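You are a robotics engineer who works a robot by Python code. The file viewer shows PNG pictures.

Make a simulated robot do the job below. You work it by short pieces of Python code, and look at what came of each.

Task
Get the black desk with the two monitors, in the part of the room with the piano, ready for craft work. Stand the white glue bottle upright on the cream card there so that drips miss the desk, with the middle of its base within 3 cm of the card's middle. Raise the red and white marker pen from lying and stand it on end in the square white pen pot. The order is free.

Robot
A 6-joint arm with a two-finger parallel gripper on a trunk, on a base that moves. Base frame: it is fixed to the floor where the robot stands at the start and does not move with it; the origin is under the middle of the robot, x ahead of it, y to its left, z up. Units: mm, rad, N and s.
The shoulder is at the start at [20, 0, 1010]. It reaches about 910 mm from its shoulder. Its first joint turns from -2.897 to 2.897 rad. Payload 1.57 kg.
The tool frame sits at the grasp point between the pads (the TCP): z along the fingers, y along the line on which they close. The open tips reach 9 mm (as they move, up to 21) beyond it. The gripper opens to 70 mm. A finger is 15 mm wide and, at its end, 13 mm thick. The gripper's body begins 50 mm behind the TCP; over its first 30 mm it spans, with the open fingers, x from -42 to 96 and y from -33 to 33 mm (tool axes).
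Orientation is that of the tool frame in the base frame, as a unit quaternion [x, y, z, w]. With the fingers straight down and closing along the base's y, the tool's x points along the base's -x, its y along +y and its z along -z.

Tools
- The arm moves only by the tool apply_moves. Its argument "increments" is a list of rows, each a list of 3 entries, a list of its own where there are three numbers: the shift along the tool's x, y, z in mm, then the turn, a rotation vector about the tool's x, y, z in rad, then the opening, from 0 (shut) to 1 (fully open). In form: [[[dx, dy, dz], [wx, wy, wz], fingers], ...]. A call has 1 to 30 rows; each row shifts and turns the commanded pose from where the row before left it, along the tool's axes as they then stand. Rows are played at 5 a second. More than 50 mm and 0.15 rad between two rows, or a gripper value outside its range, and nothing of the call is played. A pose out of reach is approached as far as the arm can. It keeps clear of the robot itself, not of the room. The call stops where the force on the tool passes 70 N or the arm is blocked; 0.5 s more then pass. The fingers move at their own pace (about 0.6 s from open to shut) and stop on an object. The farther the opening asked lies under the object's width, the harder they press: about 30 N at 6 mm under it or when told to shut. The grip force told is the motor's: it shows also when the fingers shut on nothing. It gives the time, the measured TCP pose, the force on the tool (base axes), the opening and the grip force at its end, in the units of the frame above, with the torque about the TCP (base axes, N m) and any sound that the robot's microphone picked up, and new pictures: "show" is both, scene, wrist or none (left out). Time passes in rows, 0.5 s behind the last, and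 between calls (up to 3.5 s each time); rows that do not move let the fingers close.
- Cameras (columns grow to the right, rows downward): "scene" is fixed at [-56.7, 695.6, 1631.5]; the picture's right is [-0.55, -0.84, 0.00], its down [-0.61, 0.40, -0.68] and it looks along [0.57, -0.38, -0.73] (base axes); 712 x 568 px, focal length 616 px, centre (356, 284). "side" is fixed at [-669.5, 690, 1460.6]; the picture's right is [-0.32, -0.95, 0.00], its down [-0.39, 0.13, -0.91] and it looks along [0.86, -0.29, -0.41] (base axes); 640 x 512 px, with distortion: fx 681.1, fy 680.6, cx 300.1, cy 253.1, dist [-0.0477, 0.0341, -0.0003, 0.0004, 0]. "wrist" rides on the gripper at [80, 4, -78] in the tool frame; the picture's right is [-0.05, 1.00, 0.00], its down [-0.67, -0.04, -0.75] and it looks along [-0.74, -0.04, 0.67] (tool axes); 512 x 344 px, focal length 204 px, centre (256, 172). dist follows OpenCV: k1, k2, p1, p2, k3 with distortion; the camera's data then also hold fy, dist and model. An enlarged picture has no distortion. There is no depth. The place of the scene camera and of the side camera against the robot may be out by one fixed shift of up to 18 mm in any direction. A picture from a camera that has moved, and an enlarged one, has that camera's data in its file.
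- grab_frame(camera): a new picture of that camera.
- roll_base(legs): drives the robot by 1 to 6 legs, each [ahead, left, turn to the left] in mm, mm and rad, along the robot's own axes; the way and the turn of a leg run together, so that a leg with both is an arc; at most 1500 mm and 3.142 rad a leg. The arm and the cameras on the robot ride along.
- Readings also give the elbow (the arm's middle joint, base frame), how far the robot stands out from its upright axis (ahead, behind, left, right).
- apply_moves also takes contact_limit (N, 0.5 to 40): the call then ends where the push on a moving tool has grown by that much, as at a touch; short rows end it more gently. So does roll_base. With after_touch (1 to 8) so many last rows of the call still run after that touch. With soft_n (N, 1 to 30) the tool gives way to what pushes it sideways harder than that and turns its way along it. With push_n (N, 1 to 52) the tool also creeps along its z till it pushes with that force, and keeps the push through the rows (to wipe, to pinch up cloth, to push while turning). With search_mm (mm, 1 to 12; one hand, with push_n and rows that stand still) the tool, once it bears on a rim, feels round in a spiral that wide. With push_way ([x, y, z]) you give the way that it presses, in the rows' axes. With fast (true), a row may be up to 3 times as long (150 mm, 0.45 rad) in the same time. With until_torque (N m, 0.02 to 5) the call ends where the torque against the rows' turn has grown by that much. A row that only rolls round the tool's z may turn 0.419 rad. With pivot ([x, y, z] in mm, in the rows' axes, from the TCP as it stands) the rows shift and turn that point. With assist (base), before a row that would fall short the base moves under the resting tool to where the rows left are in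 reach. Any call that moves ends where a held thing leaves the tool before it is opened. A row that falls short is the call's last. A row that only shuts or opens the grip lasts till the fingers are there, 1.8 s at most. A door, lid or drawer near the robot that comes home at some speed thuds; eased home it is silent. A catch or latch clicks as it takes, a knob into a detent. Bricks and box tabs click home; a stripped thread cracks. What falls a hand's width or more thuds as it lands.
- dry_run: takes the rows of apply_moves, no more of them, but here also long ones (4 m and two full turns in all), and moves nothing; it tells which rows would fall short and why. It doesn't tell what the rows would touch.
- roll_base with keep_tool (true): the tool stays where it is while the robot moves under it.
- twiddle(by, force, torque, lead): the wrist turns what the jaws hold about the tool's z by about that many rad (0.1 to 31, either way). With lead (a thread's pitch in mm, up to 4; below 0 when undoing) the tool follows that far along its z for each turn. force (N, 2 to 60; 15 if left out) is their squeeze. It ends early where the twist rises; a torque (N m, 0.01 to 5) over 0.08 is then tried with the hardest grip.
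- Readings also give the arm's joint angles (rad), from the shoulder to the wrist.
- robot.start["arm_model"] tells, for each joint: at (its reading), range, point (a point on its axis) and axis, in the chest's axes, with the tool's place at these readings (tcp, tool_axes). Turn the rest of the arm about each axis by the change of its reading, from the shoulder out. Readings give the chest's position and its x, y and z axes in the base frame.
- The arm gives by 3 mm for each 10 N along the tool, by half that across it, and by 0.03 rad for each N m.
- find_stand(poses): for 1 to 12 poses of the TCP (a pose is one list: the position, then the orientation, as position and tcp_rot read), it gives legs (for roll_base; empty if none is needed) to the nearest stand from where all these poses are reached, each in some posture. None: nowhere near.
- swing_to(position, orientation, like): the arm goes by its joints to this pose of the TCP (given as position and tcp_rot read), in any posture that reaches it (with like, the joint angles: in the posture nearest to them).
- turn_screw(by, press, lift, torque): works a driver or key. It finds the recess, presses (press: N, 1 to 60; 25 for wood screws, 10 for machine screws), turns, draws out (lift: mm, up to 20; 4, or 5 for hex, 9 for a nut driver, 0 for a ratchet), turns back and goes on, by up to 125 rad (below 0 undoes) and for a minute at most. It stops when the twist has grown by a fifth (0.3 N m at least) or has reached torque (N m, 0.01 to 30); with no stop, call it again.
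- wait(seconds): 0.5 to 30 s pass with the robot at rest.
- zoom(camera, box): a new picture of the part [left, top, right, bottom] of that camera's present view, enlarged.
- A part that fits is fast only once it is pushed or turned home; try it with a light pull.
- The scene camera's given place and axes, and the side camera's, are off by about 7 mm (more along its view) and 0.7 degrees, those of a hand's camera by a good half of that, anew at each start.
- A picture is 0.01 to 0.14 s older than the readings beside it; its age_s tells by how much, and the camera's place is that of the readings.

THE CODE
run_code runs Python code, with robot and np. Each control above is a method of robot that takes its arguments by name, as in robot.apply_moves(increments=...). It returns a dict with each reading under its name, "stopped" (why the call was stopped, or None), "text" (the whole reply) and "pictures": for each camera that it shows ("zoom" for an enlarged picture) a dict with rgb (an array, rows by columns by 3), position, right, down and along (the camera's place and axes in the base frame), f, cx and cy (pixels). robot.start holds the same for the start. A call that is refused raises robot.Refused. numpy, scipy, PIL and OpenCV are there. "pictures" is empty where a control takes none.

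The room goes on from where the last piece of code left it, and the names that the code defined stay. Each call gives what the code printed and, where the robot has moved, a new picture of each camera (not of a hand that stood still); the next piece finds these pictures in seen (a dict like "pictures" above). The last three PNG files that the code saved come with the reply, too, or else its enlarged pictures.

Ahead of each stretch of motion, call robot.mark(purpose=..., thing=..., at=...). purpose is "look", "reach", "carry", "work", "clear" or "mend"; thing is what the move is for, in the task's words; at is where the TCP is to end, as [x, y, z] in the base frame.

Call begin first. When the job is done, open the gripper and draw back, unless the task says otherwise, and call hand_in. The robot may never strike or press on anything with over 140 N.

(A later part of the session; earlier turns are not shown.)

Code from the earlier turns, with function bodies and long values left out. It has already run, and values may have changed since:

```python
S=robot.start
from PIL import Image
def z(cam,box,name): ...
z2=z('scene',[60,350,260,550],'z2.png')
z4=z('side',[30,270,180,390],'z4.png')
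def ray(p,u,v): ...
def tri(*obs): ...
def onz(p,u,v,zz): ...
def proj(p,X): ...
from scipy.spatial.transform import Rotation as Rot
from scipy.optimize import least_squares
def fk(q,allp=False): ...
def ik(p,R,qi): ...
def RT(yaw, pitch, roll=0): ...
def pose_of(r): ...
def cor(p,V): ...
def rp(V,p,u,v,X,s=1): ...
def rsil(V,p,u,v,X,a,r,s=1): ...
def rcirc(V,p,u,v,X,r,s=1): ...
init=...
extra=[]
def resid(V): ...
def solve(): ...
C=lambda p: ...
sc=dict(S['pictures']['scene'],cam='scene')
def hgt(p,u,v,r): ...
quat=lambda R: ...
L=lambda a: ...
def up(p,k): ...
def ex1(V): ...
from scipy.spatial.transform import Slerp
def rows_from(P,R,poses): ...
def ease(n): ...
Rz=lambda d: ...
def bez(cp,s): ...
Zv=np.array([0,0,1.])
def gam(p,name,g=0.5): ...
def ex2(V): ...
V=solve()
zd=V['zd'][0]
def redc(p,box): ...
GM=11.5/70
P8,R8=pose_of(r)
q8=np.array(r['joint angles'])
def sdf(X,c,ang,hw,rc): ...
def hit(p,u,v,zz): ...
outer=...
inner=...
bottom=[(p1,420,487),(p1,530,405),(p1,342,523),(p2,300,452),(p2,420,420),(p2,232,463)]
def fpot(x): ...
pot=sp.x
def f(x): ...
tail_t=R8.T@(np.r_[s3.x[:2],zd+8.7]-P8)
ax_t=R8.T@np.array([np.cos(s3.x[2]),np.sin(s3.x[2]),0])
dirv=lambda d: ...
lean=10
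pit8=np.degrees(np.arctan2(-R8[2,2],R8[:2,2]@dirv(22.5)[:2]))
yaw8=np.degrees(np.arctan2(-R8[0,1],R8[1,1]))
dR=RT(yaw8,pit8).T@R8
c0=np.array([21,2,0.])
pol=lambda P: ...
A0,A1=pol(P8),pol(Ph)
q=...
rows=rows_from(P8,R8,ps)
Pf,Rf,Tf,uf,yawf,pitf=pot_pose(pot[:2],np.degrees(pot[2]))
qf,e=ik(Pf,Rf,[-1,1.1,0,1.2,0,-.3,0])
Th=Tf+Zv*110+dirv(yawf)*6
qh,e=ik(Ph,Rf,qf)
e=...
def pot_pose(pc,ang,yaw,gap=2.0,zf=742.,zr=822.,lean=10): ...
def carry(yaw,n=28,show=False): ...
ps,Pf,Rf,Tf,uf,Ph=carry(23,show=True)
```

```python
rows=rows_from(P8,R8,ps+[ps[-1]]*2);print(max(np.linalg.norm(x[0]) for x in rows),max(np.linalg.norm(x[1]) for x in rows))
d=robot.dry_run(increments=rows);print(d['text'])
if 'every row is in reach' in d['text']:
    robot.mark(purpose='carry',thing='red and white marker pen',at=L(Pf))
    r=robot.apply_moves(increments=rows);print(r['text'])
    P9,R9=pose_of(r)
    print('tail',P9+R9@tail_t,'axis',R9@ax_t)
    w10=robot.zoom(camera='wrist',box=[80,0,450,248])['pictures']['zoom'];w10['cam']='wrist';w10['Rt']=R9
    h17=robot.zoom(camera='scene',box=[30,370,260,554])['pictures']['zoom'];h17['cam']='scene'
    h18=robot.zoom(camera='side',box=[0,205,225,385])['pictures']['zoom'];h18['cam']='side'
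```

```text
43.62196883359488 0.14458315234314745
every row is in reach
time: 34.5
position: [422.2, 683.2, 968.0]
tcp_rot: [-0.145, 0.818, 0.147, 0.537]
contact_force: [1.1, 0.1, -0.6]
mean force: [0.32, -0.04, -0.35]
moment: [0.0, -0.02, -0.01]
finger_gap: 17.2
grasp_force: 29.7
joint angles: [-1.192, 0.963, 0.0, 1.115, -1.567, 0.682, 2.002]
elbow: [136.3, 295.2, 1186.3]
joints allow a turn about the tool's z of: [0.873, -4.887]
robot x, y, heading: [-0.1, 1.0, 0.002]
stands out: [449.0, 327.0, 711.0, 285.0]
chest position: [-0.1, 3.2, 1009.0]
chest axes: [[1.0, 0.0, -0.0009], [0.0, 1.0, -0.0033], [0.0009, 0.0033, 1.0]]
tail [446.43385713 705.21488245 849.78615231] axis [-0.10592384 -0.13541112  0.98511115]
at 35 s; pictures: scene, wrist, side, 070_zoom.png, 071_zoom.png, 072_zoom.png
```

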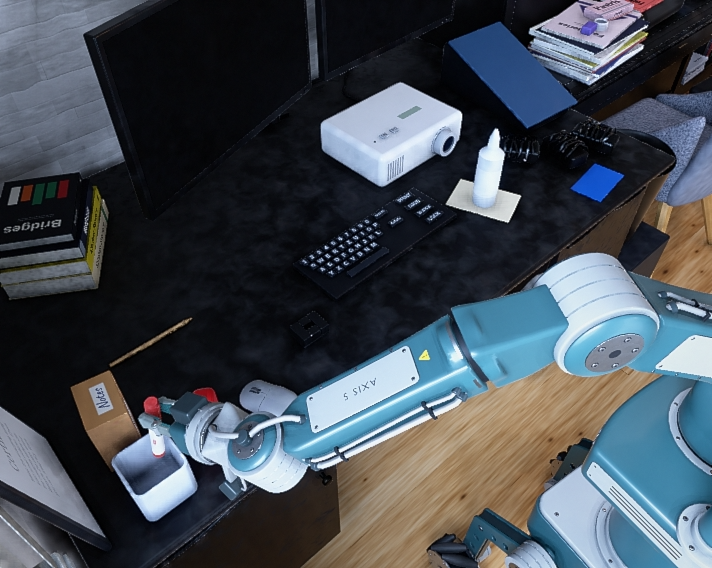

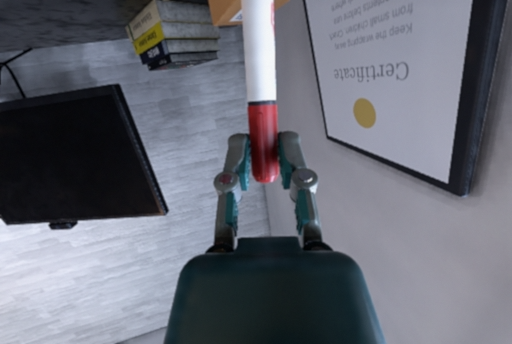

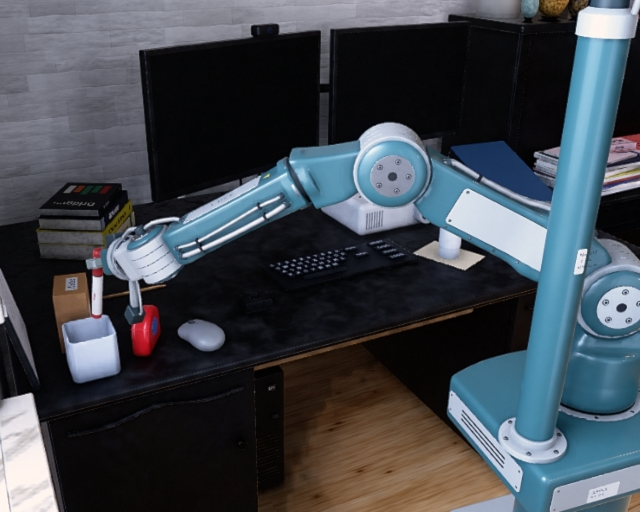

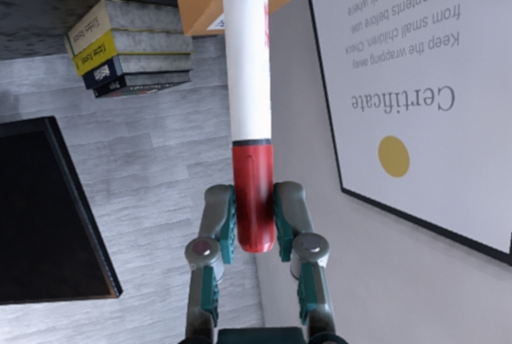

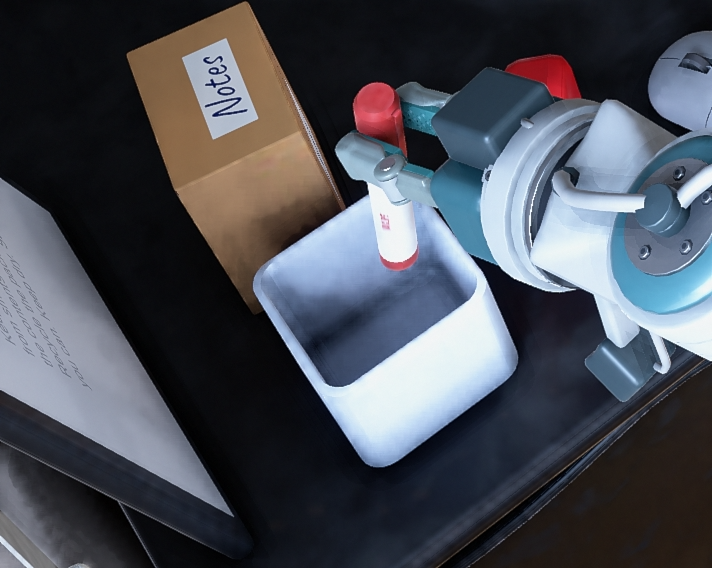

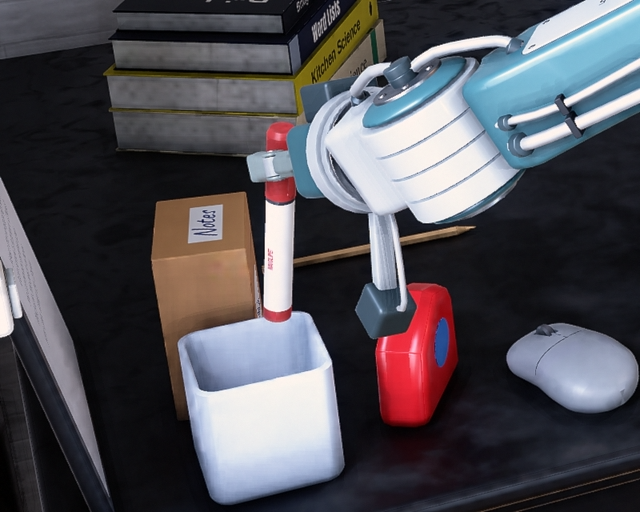

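```python
p3=robot.zoom(camera='scene',box=[95,390,235,525])['pictures']['zoom'];p3['cam']='scene'
p4=robot.zoom(camera='side',box=[40,240,160,350])['pictures']['zoom'];p4['cam']='side'
T9=P9+R9@tail_t;u9=R9@ax_t
import cv2
def draw(p,name,T,u,pot,Vv):
    im=np.ascontiguousarray(p['rgb'].copy());c=cor(p,Vv)
    e1=np.cross(u,[1,0,0]);e1/=np.linalg.norm(e1);e2=np.cross(u,e1)
    for h,rr in((0,8.3),(136,6.5)):
        for t in np.linspace(0,6.28,24): cv2.circle(im,tuple(int(round(x)) for x in proj(c,T+u*h+rr*(np.cos(t)*e1+np.sin(t)*e2))),1,(0,255,0),-1)
    for t in np.arange(0,360,5):
        k=45+90*(t//90)
        for w in (0,pot[6]):
            X=np.r_[pot[:2],pot[5]]+dirv(np.degrees(pot[2])+k)*np.sqrt(2)*(pot[3]-pot[4])+dirv(np.degrees(pot[2])+t)*(pot[4]-w)
            cv2.circle(im,tuple(int(round(x)) for x in proj(c,X)),1,(255,0,255),-1)
    Image.fromarray(im).save(name)
draw(p3,'o3.png',T9,u9,pot,V);draw(p4,'o4.png',T9,u9,pot,V)
```

```text
at 35 s; pictures: o3.png, o4.png
```

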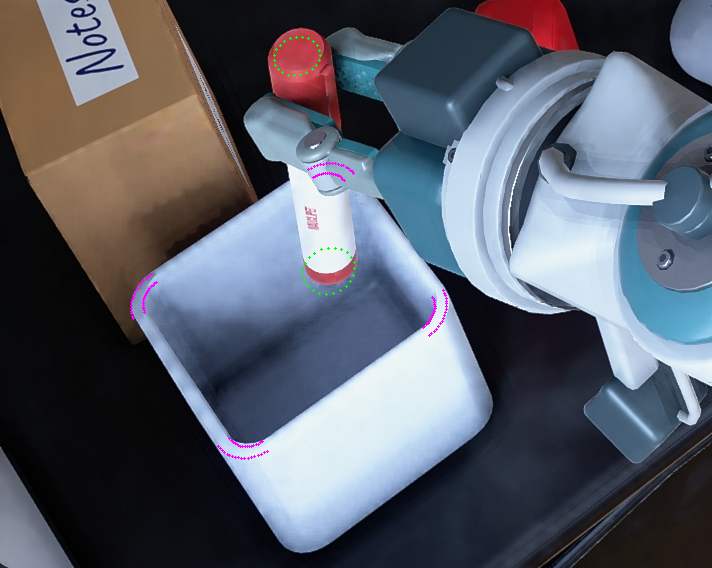

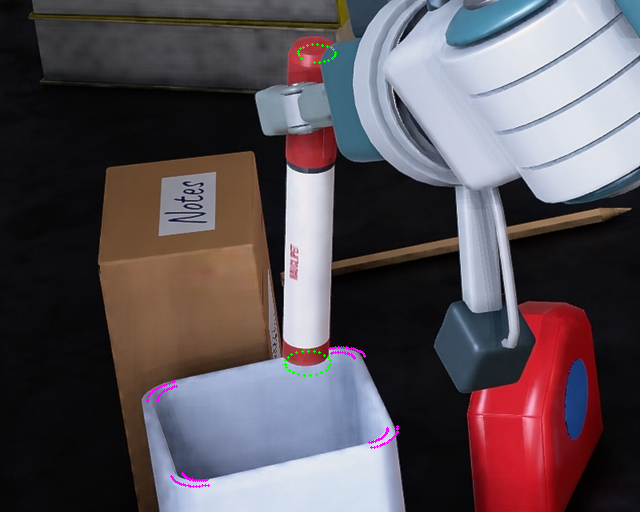

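```python
init['pot']=list(pot);init['hold']=[0,0,0,0,0.]
def held(V,P,R):
    h=V['hold'];u=ax_t+np.array([0,h[3],0])/1000+np.cross([0,1,0],ax_t)*h[4]/1000
    return P+R@(tail_t+h[:3]),R@u/np.linalg.norm(u)
def ex3(V):
    x=V['pot'];c=x[:2];r=list(V['hold']/[1,1,1,8,8])
    for p,u,v in outer: r.append(sdf(hit(cor(p,V),u,v,x[5]),c,x[2],x[3],x[4])/0.8)
    for p,u,v in inner: r.append(sdf(hit(cor(p,V),u,v,x[5]),c,x[2],x[3]-x[6],x[4]-x[6])/0.8)
    for p,u,v in bottom: r.append(sdf(hit(cor(p,V),u,v,x[7]),c,x[2],x[3],x[4])/1.5)
    r.append((x[7]-V['zd'][0]-1.5)/1.5)
    T,u=held(V,P9,R9)
    r+=list(rp(V,p3,296,50,T+u*136.5,1.5))+list(rp(V,p4,311,44,T+u*136.5,1.5))
    r+=list(rp(V,p3,330,263,T,1.5))+list(rp(V,p4,306,355,T,1.5))
    for o in[(p3,303,255),(p3,355,250),(p4,284,335),(p4,329,335),(p4,286,180),(p4,334,180)]: r+=rsil(V,*o,T,u,8.3)
    return r
extra.append(ex3);V=solve();pot=V['pot'];zd=V['zd'][0]
T9,u9=held(V,P9,R9);print(T9,u9)
```

```text
scene [-6.16  4.93  9.39  4.61 -7.85 -4.69] +- [4.2 3.8 4.7 1.8 2.4 1.7]
side [ 7.38 -4.31 -7.78 -2.93  3.32  7.93] +- [4.3 3.9 4.7 1.4 2.3 2.3]
wrist [ 3.58 -4.65 -2.65 -5.48  3.01 -1.32] +- [0.6 0.3 0.6 1.8 2.3 1.5]
shift [1.8  1.19 1.82] +- [4.4 4.1 4.7]
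zd [737.29] +- [0.8]
bot [547.71 129.99  26.64 189.06] +- [0.5 0.3 0.2 0.7]
A [ 798.87 -163.33] +- [1.5 1.3]
B [ 672.03 -239.07] +- [1.3 1.2]
C [ 618.17 -149.17] +- [1.1 1. ]
D [745.42 -74.83] +- [1.3 1. ]
pin [  9.03  45.64 -29.16] +- [0.6 0.4 0.7]
mk [433.93 214.96   0.51   8.33   8.64] +- [0.7 0.5 0.  0.2 0.4]
b1 [ 659.83 -474.38] +- [1.8 2.2]
b2 [ 600. -350.] +- [1. 1.]
b3 [ 552.8  -371.63] +- [1.4 1.7]
pad [ 7.39 35.41  8.1 ] +- [0.3 0.3 0.6]
b4 [ 589.   -495.48] +- [1.6 2.1]
mk2 [88.05] +- [1.]
pot [4.6006e+02 7.2179e+02 1.4000e-01 4.2360e+01 1.3160e+01 8.2034e+02
 4.0000e+00 7.3880e+02] +- [1.2 0.9 0.  0.3 1.1 1.2 0.5 1.3]
hold [-0.87 -0.72  0.04  5.82  2.53] +- [0.8 0.8 0.9 4.6 5.3]
cost 37.70316998900564 210 big []
[447.07982601 704.64110335 850.51266451] [-0.10590912 -0.12912474  0.98595642]
at 35 s; pictures: none, as the robot has not moved
```

```python
dc=dirv(np.degrees(pot[2])+225);hi=pot[3]-pot[6];ri=pot[4]-pot[6]
dmax=np.sqrt(2)*(hi-max(ri,8.3))+max(ri-8.3,0);print('corner dist',dmax)
def target(gap,zf=741.5):
    return np.r_[pot[:2],pot[5]]+dc*(dmax-gap)-u9*(pot[5]-zf)/u9[2]
Tf=target(2.0);T1=Tf+Zv*13-dc*1.0;print(Tf,T1)
E=P9+(T1-T9)
robot.mark(purpose='carry',thing='red and white marker pen',at=L(P9+Tf-T9))
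ps=[(P9+(E-P9)*t,R9,GM) for t in ease(9)];ps+=[ps[-1]]*2
r=robot.apply_moves(increments=rows_from(P9,R9,ps));print(r['text'])
P10,R10=pose_of(r);T10,u10=held(V,P10,R10);print(T10,u10)
w11=robot.zoom(camera='wrist',box=[130,0,400,182])['pictures']['zoom'];w11['cam']='wrist';w11['Rt']=R10
p5=robot.zoom(camera='scene',box=[95,400,245,535])['pictures']['zoom'];p5['cam']='scene'
p6=robot.zoom(camera='side',box=[40,280,170,390])['pictures']['zoom'];p6['cam']='side'
draw(w11,'o1.png',T10,u10,pot,V);draw(p5,'o2.png',T10,u10,pot,V);draw(p6,'o3.png',T10,u10,pot,V)
```

```text
corner dist 42.158241560729266
[444.47771188 699.9606327  741.5       ] [445.07670688 700.76138546 754.5       ]
time: 37.0
position: [418.4, 681.1, 872.4]
tcp_rot: [-0.144, 0.819, 0.147, 0.536]
contact_force: [0.9, -0.5, -0.5]
mean force: [0.2, -0.16, -0.23]
moment: [0.0, 0.02, -0.01]
finger_gap: 17.2
grasp_force: 29.9
joint angles: [-1.194, 1.108, 0.0, 1.121, -1.749, 0.696, 2.238]
elbow: [144.5, 317.0, 1137.8]
joints allow a turn about the tool's z of: [0.698, -5.236]
robot x, y, heading: [-0.1, 1.0, 0.002]
stands out: [447.0, 327.0, 709.0, 285.0]
chest position: [-0.1, 3.2, 1009.0]
chest axes: [[1.0, 0.0, -0.0009], [0.0, 1.0, -0.0034], [0.0009, 0.0034, 1.0]]
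[442.96188789 702.55833878 754.84893018] [-0.10315864 -0.12943724  0.98620702]
at 37 s; pictures: scene, wrist, side, o1.png, o2.png, o3.png
```

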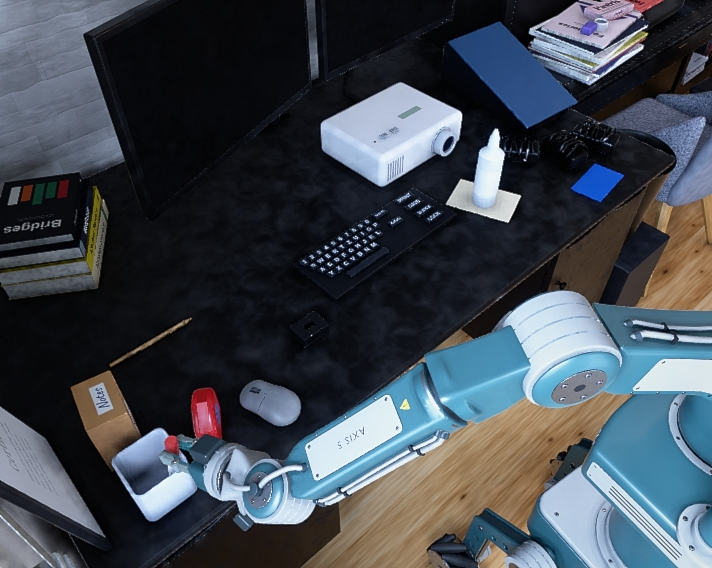

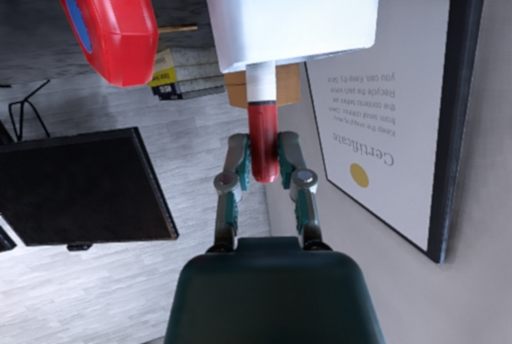

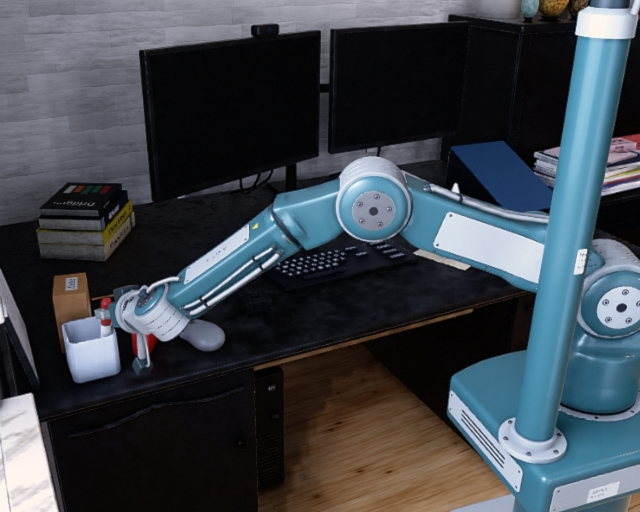

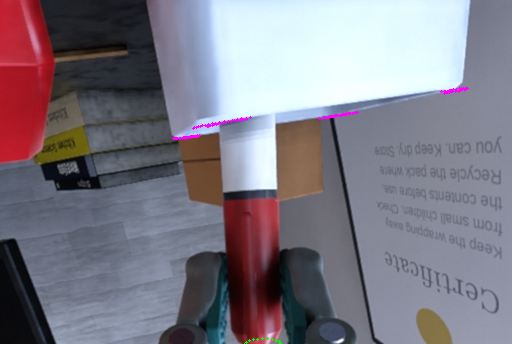

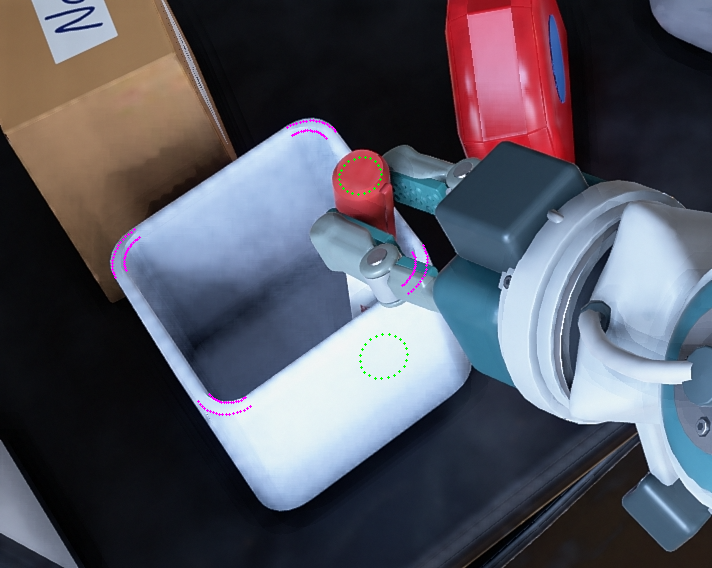

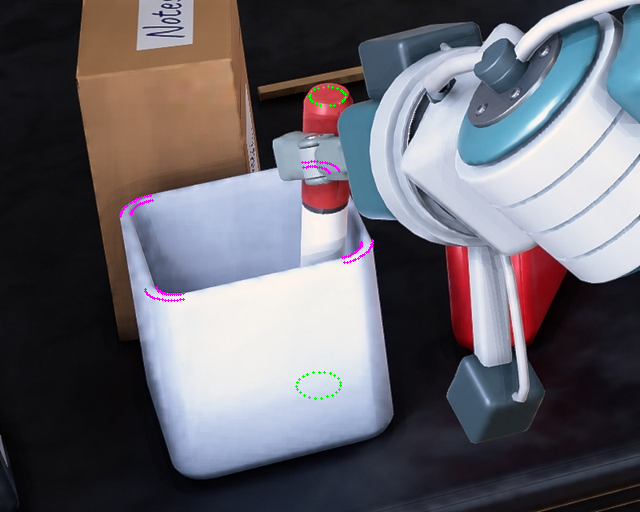

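```python
lat=np.array([1.3,-1.8,0])
ps=[(P10+lat*min(1,d/7)-Zv*d,R10,GM) for d in (3.5,7,9.5,11.5,13,14.5,16,17.5)]
r=robot.apply_moves(increments=rows_from(P10,R10,ps),contact_limit=2.5);print(r['text'])
P11,R11=pose_of(r);T11,u11=held(V,P11,R11);print(T11,u11)
X=T11+u11*(pot[5]-T11[2])/u11[2];print('at rim, pot frame',Rz(-np.degrees(pot[2]))@(X-np.r_[pot[:2],0]))
w12=robot.zoom(camera='wrist',box=[130,0,400,182])['pictures']['zoom'];w12['cam']='wrist';w12['Rt']=R11
p5=robot.zoom(camera='scene',box=[95,400,245,535])['pictures']['zoom'];p5['cam']='scene'
p6=robot.zoom(camera='side',box=[40,280,170,390])['pictures']['zoom'];p6['cam']='side'
draw(w12,'o1.png',T11,u11,pot,V);draw(p5,'o2.png',T11,u11,pot,V);draw(p6,'o3.png',T11,u11,pot,V)
```

```text
time: 39.2
position: [419.5, 678.5, 856.9]
tcp_rot: [-0.144, 0.818, 0.147, 0.537]
contact_force: [0.1, -0.5, 1.3]
moment: [-0.01, 0.01, -0.01]
finger_gap: 17.2
grasp_force: 30.2
joint angles: [-1.19, 1.133, 0.0, 1.119, -1.778, 0.7, 2.272]
elbow: [147.8, 319.2, 1130.1]
joints allow a turn about the tool's z of: [0.698, -5.236]
robot x, y, heading: [-0.1, 1.0, 0.002]
stands out: [448.0, 327.0, 706.0, 285.0]
chest position: [-0.2, 3.0, 1009.0]
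chest axes: [[1.0, 0.0, -0.0008], [0.0, 1.0, -0.0032], [0.0008, 0.0032, 1.0]]
stopped in row 8: the force on the tool changed by as much as was asked; the commanded pose now lies on the row's line, as far along as the tool got
[444.38043462 700.02657393 739.42842368] [-0.10583124 -0.13001041  0.98584839]
at rim, pot frame [-28.74714432 -28.62767363 820.34146255]
at 39 s; pictures: scene, wrist, side, o1.png, o2.png, o3.png
```

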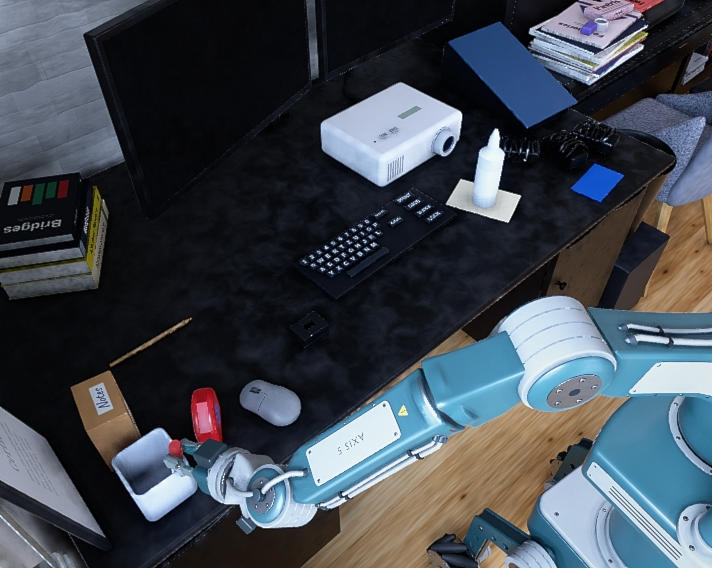

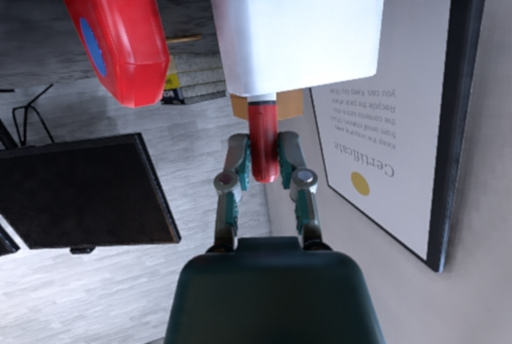

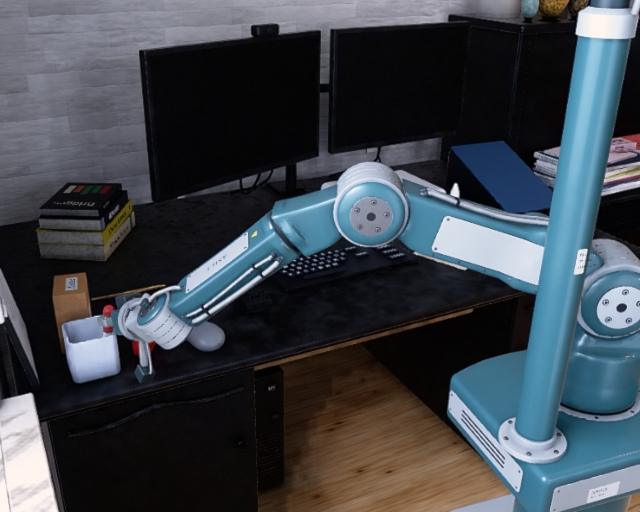

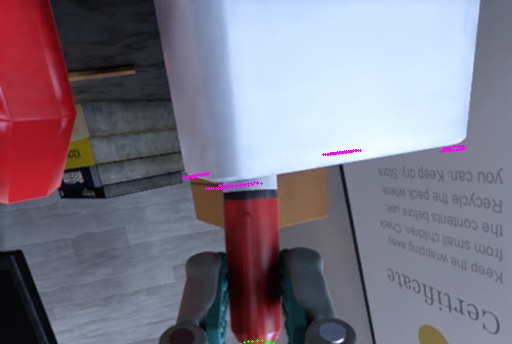

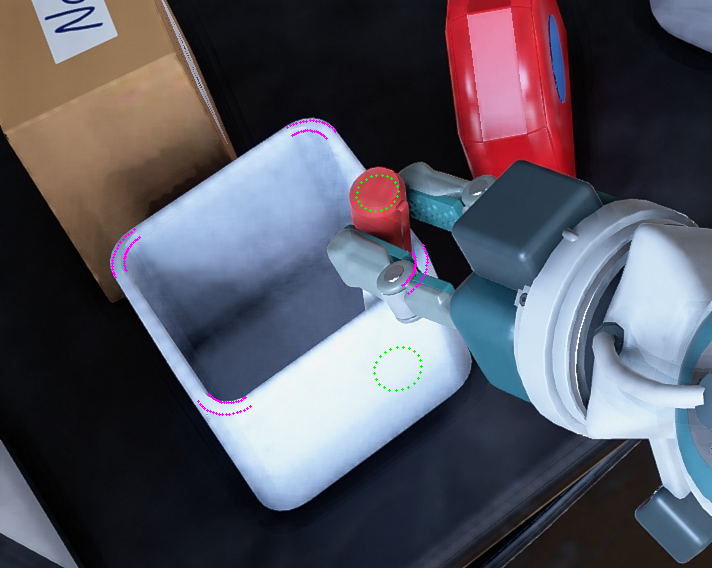

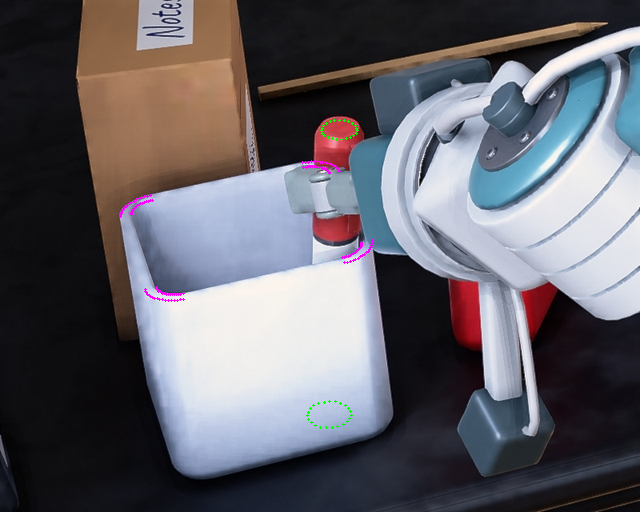

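```python
back=P11-R11[:,2]*95+Zv*35
ps=[(P11,R11,g/70) for g in (16,21,28,38,44)]
for i,t in enumerate(ease(8)): ps.append((bez([P11,P11-R11[:,2]*50,back],t),R11,min(70,44+max(0,i-1)*6.5)/70))
rows=rows_from(P11,R11,ps);d=robot.dry_run(increments=rows);print(d['text'])
if 'every row is in reach' in d['text']:
    robot.mark(purpose='clear',thing='red and white marker pen',at=L(back))
    r=robot.apply_moves(increments=rows);print(r['text'])
    e1=robot.zoom(camera='scene',box=[60,360,290,544])['pictures']['zoom'];e1['cam']='scene'
    e2=robot.zoom(camera='side',box=[30,270,180,390])['pictures']['zoom'];e2['cam']='side'
    e3=robot.zoom(camera='scene',box=[420,118,560,230])['pictures']['zoom'];e3['cam']='scene'
```

```text
every row is in reach
time: 42.9
position: [339.6, 640.2, 928.1]
tcp_rot: [-0.146, 0.817, 0.146, 0.539]
contact_force: [0.3, -1.0, 0.1]
moment: [-0.01, -0.01, -0.03]
finger_gap: 70.0
grasp_force: 0.1
joint angles: [-1.295, 0.846, 0.0, 1.485, -1.784, 0.792, 2.363]
elbow: [100.8, 283.7, 1217.1]
joints allow a turn about the tool's z of: [0.524, -5.236]
robot x, y, heading: [-0.1, 1.0, 0.002]
stands out: [368.0, 327.0, 687.0, 285.0]
chest position: [-0.4, 3.0, 1009.0]
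chest axes: [[1.0, 0.0, -0.0006], [0.0, 1.0, -0.0031], [0.0006, 0.0031, 1.0]]
at 43 s; pictures: scene, wrist, side, 088_zoom.png, 089_zoom.png, 090_zoom.png
```

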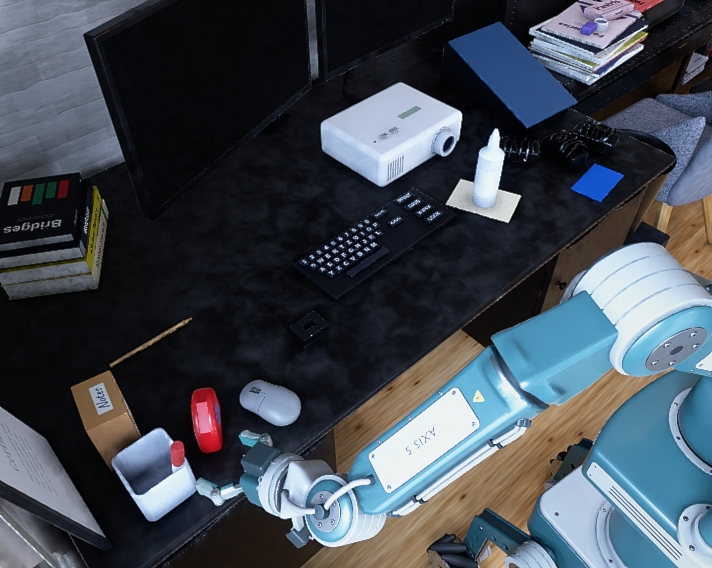

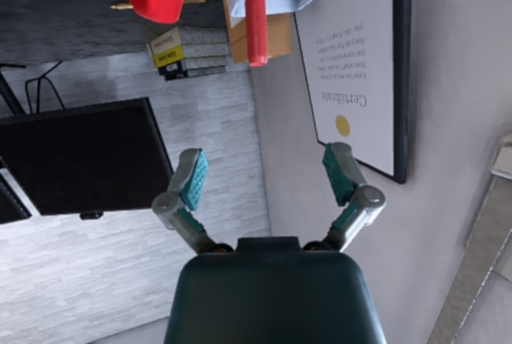

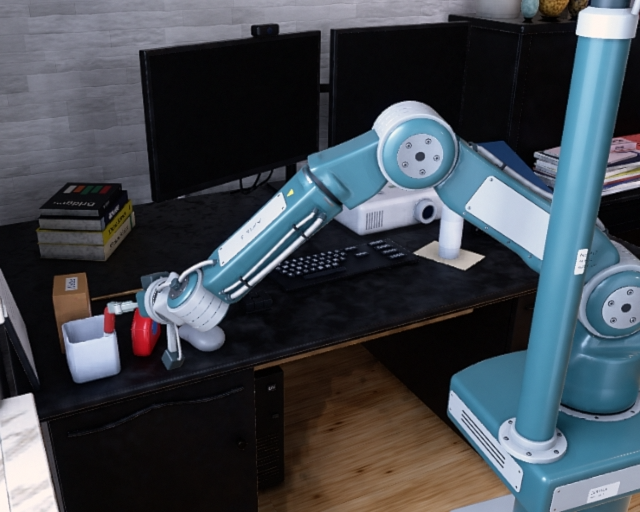

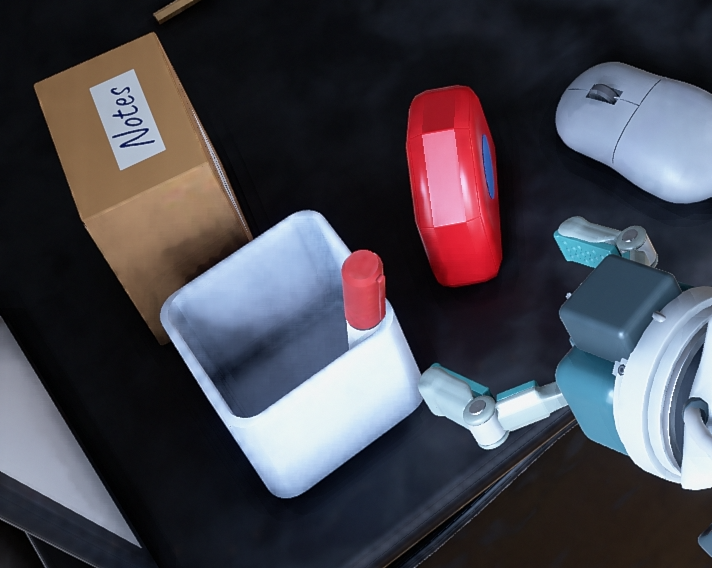

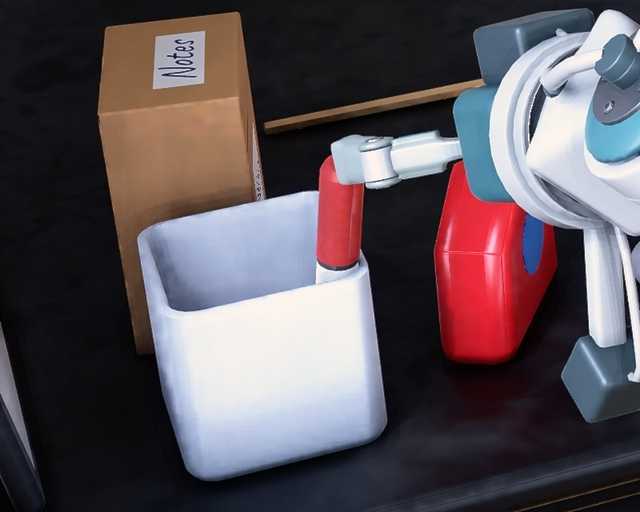

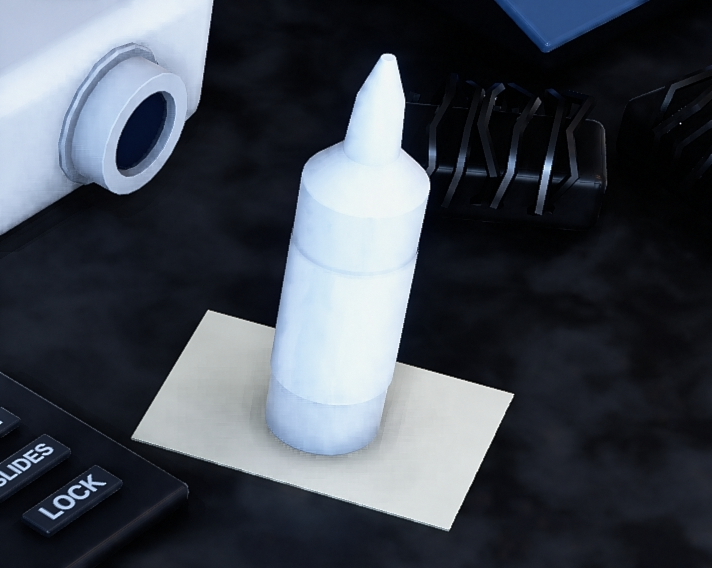

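```python
cs=np.array([onz(C(e3),*u,zd+.6) for u in[(208,310),(514,394),(449,530),(132,439)]]);cm=cs.mean(0)
def fb(x):
    B=np.r_[x,zd+.6];r=[]
    for u in[(267,415),(379,425),(302,180),(430,190)]: r+=rsil(V,e3,*u,B,Zv,26.6)
    r+=rcirc(V,e3,320,455,B,26.6)+list(rp(V,e3,388,57,B+Zv*189));return r
sb=least_squares(fb,cm[:2]);print('card',cm,'bottle',sb.x,'off',np.linalg.norm(sb.x-cm[:2]),np.round(sb.fun,1))
top=onz(C(e1),363,264,T11[2]+134);v=top-T11;print('top',top,'lean',np.degrees(np.arccos(v[2]/np.linalg.norm(v))))
```

```text
card [ 708.325 -155.5    737.9  ] bottle [ 707.67105225 -154.30375798] off 1.3633204450933636 [-1.9 -1.8  0.   0.3  0.1  0.3  0.1]
top [428.6 679.5 873.4] lean 10.938139138301059
at 43 s; pictures: none, as the robot has not moved
```

Request:
hand_in()

```text
Handed in.
```

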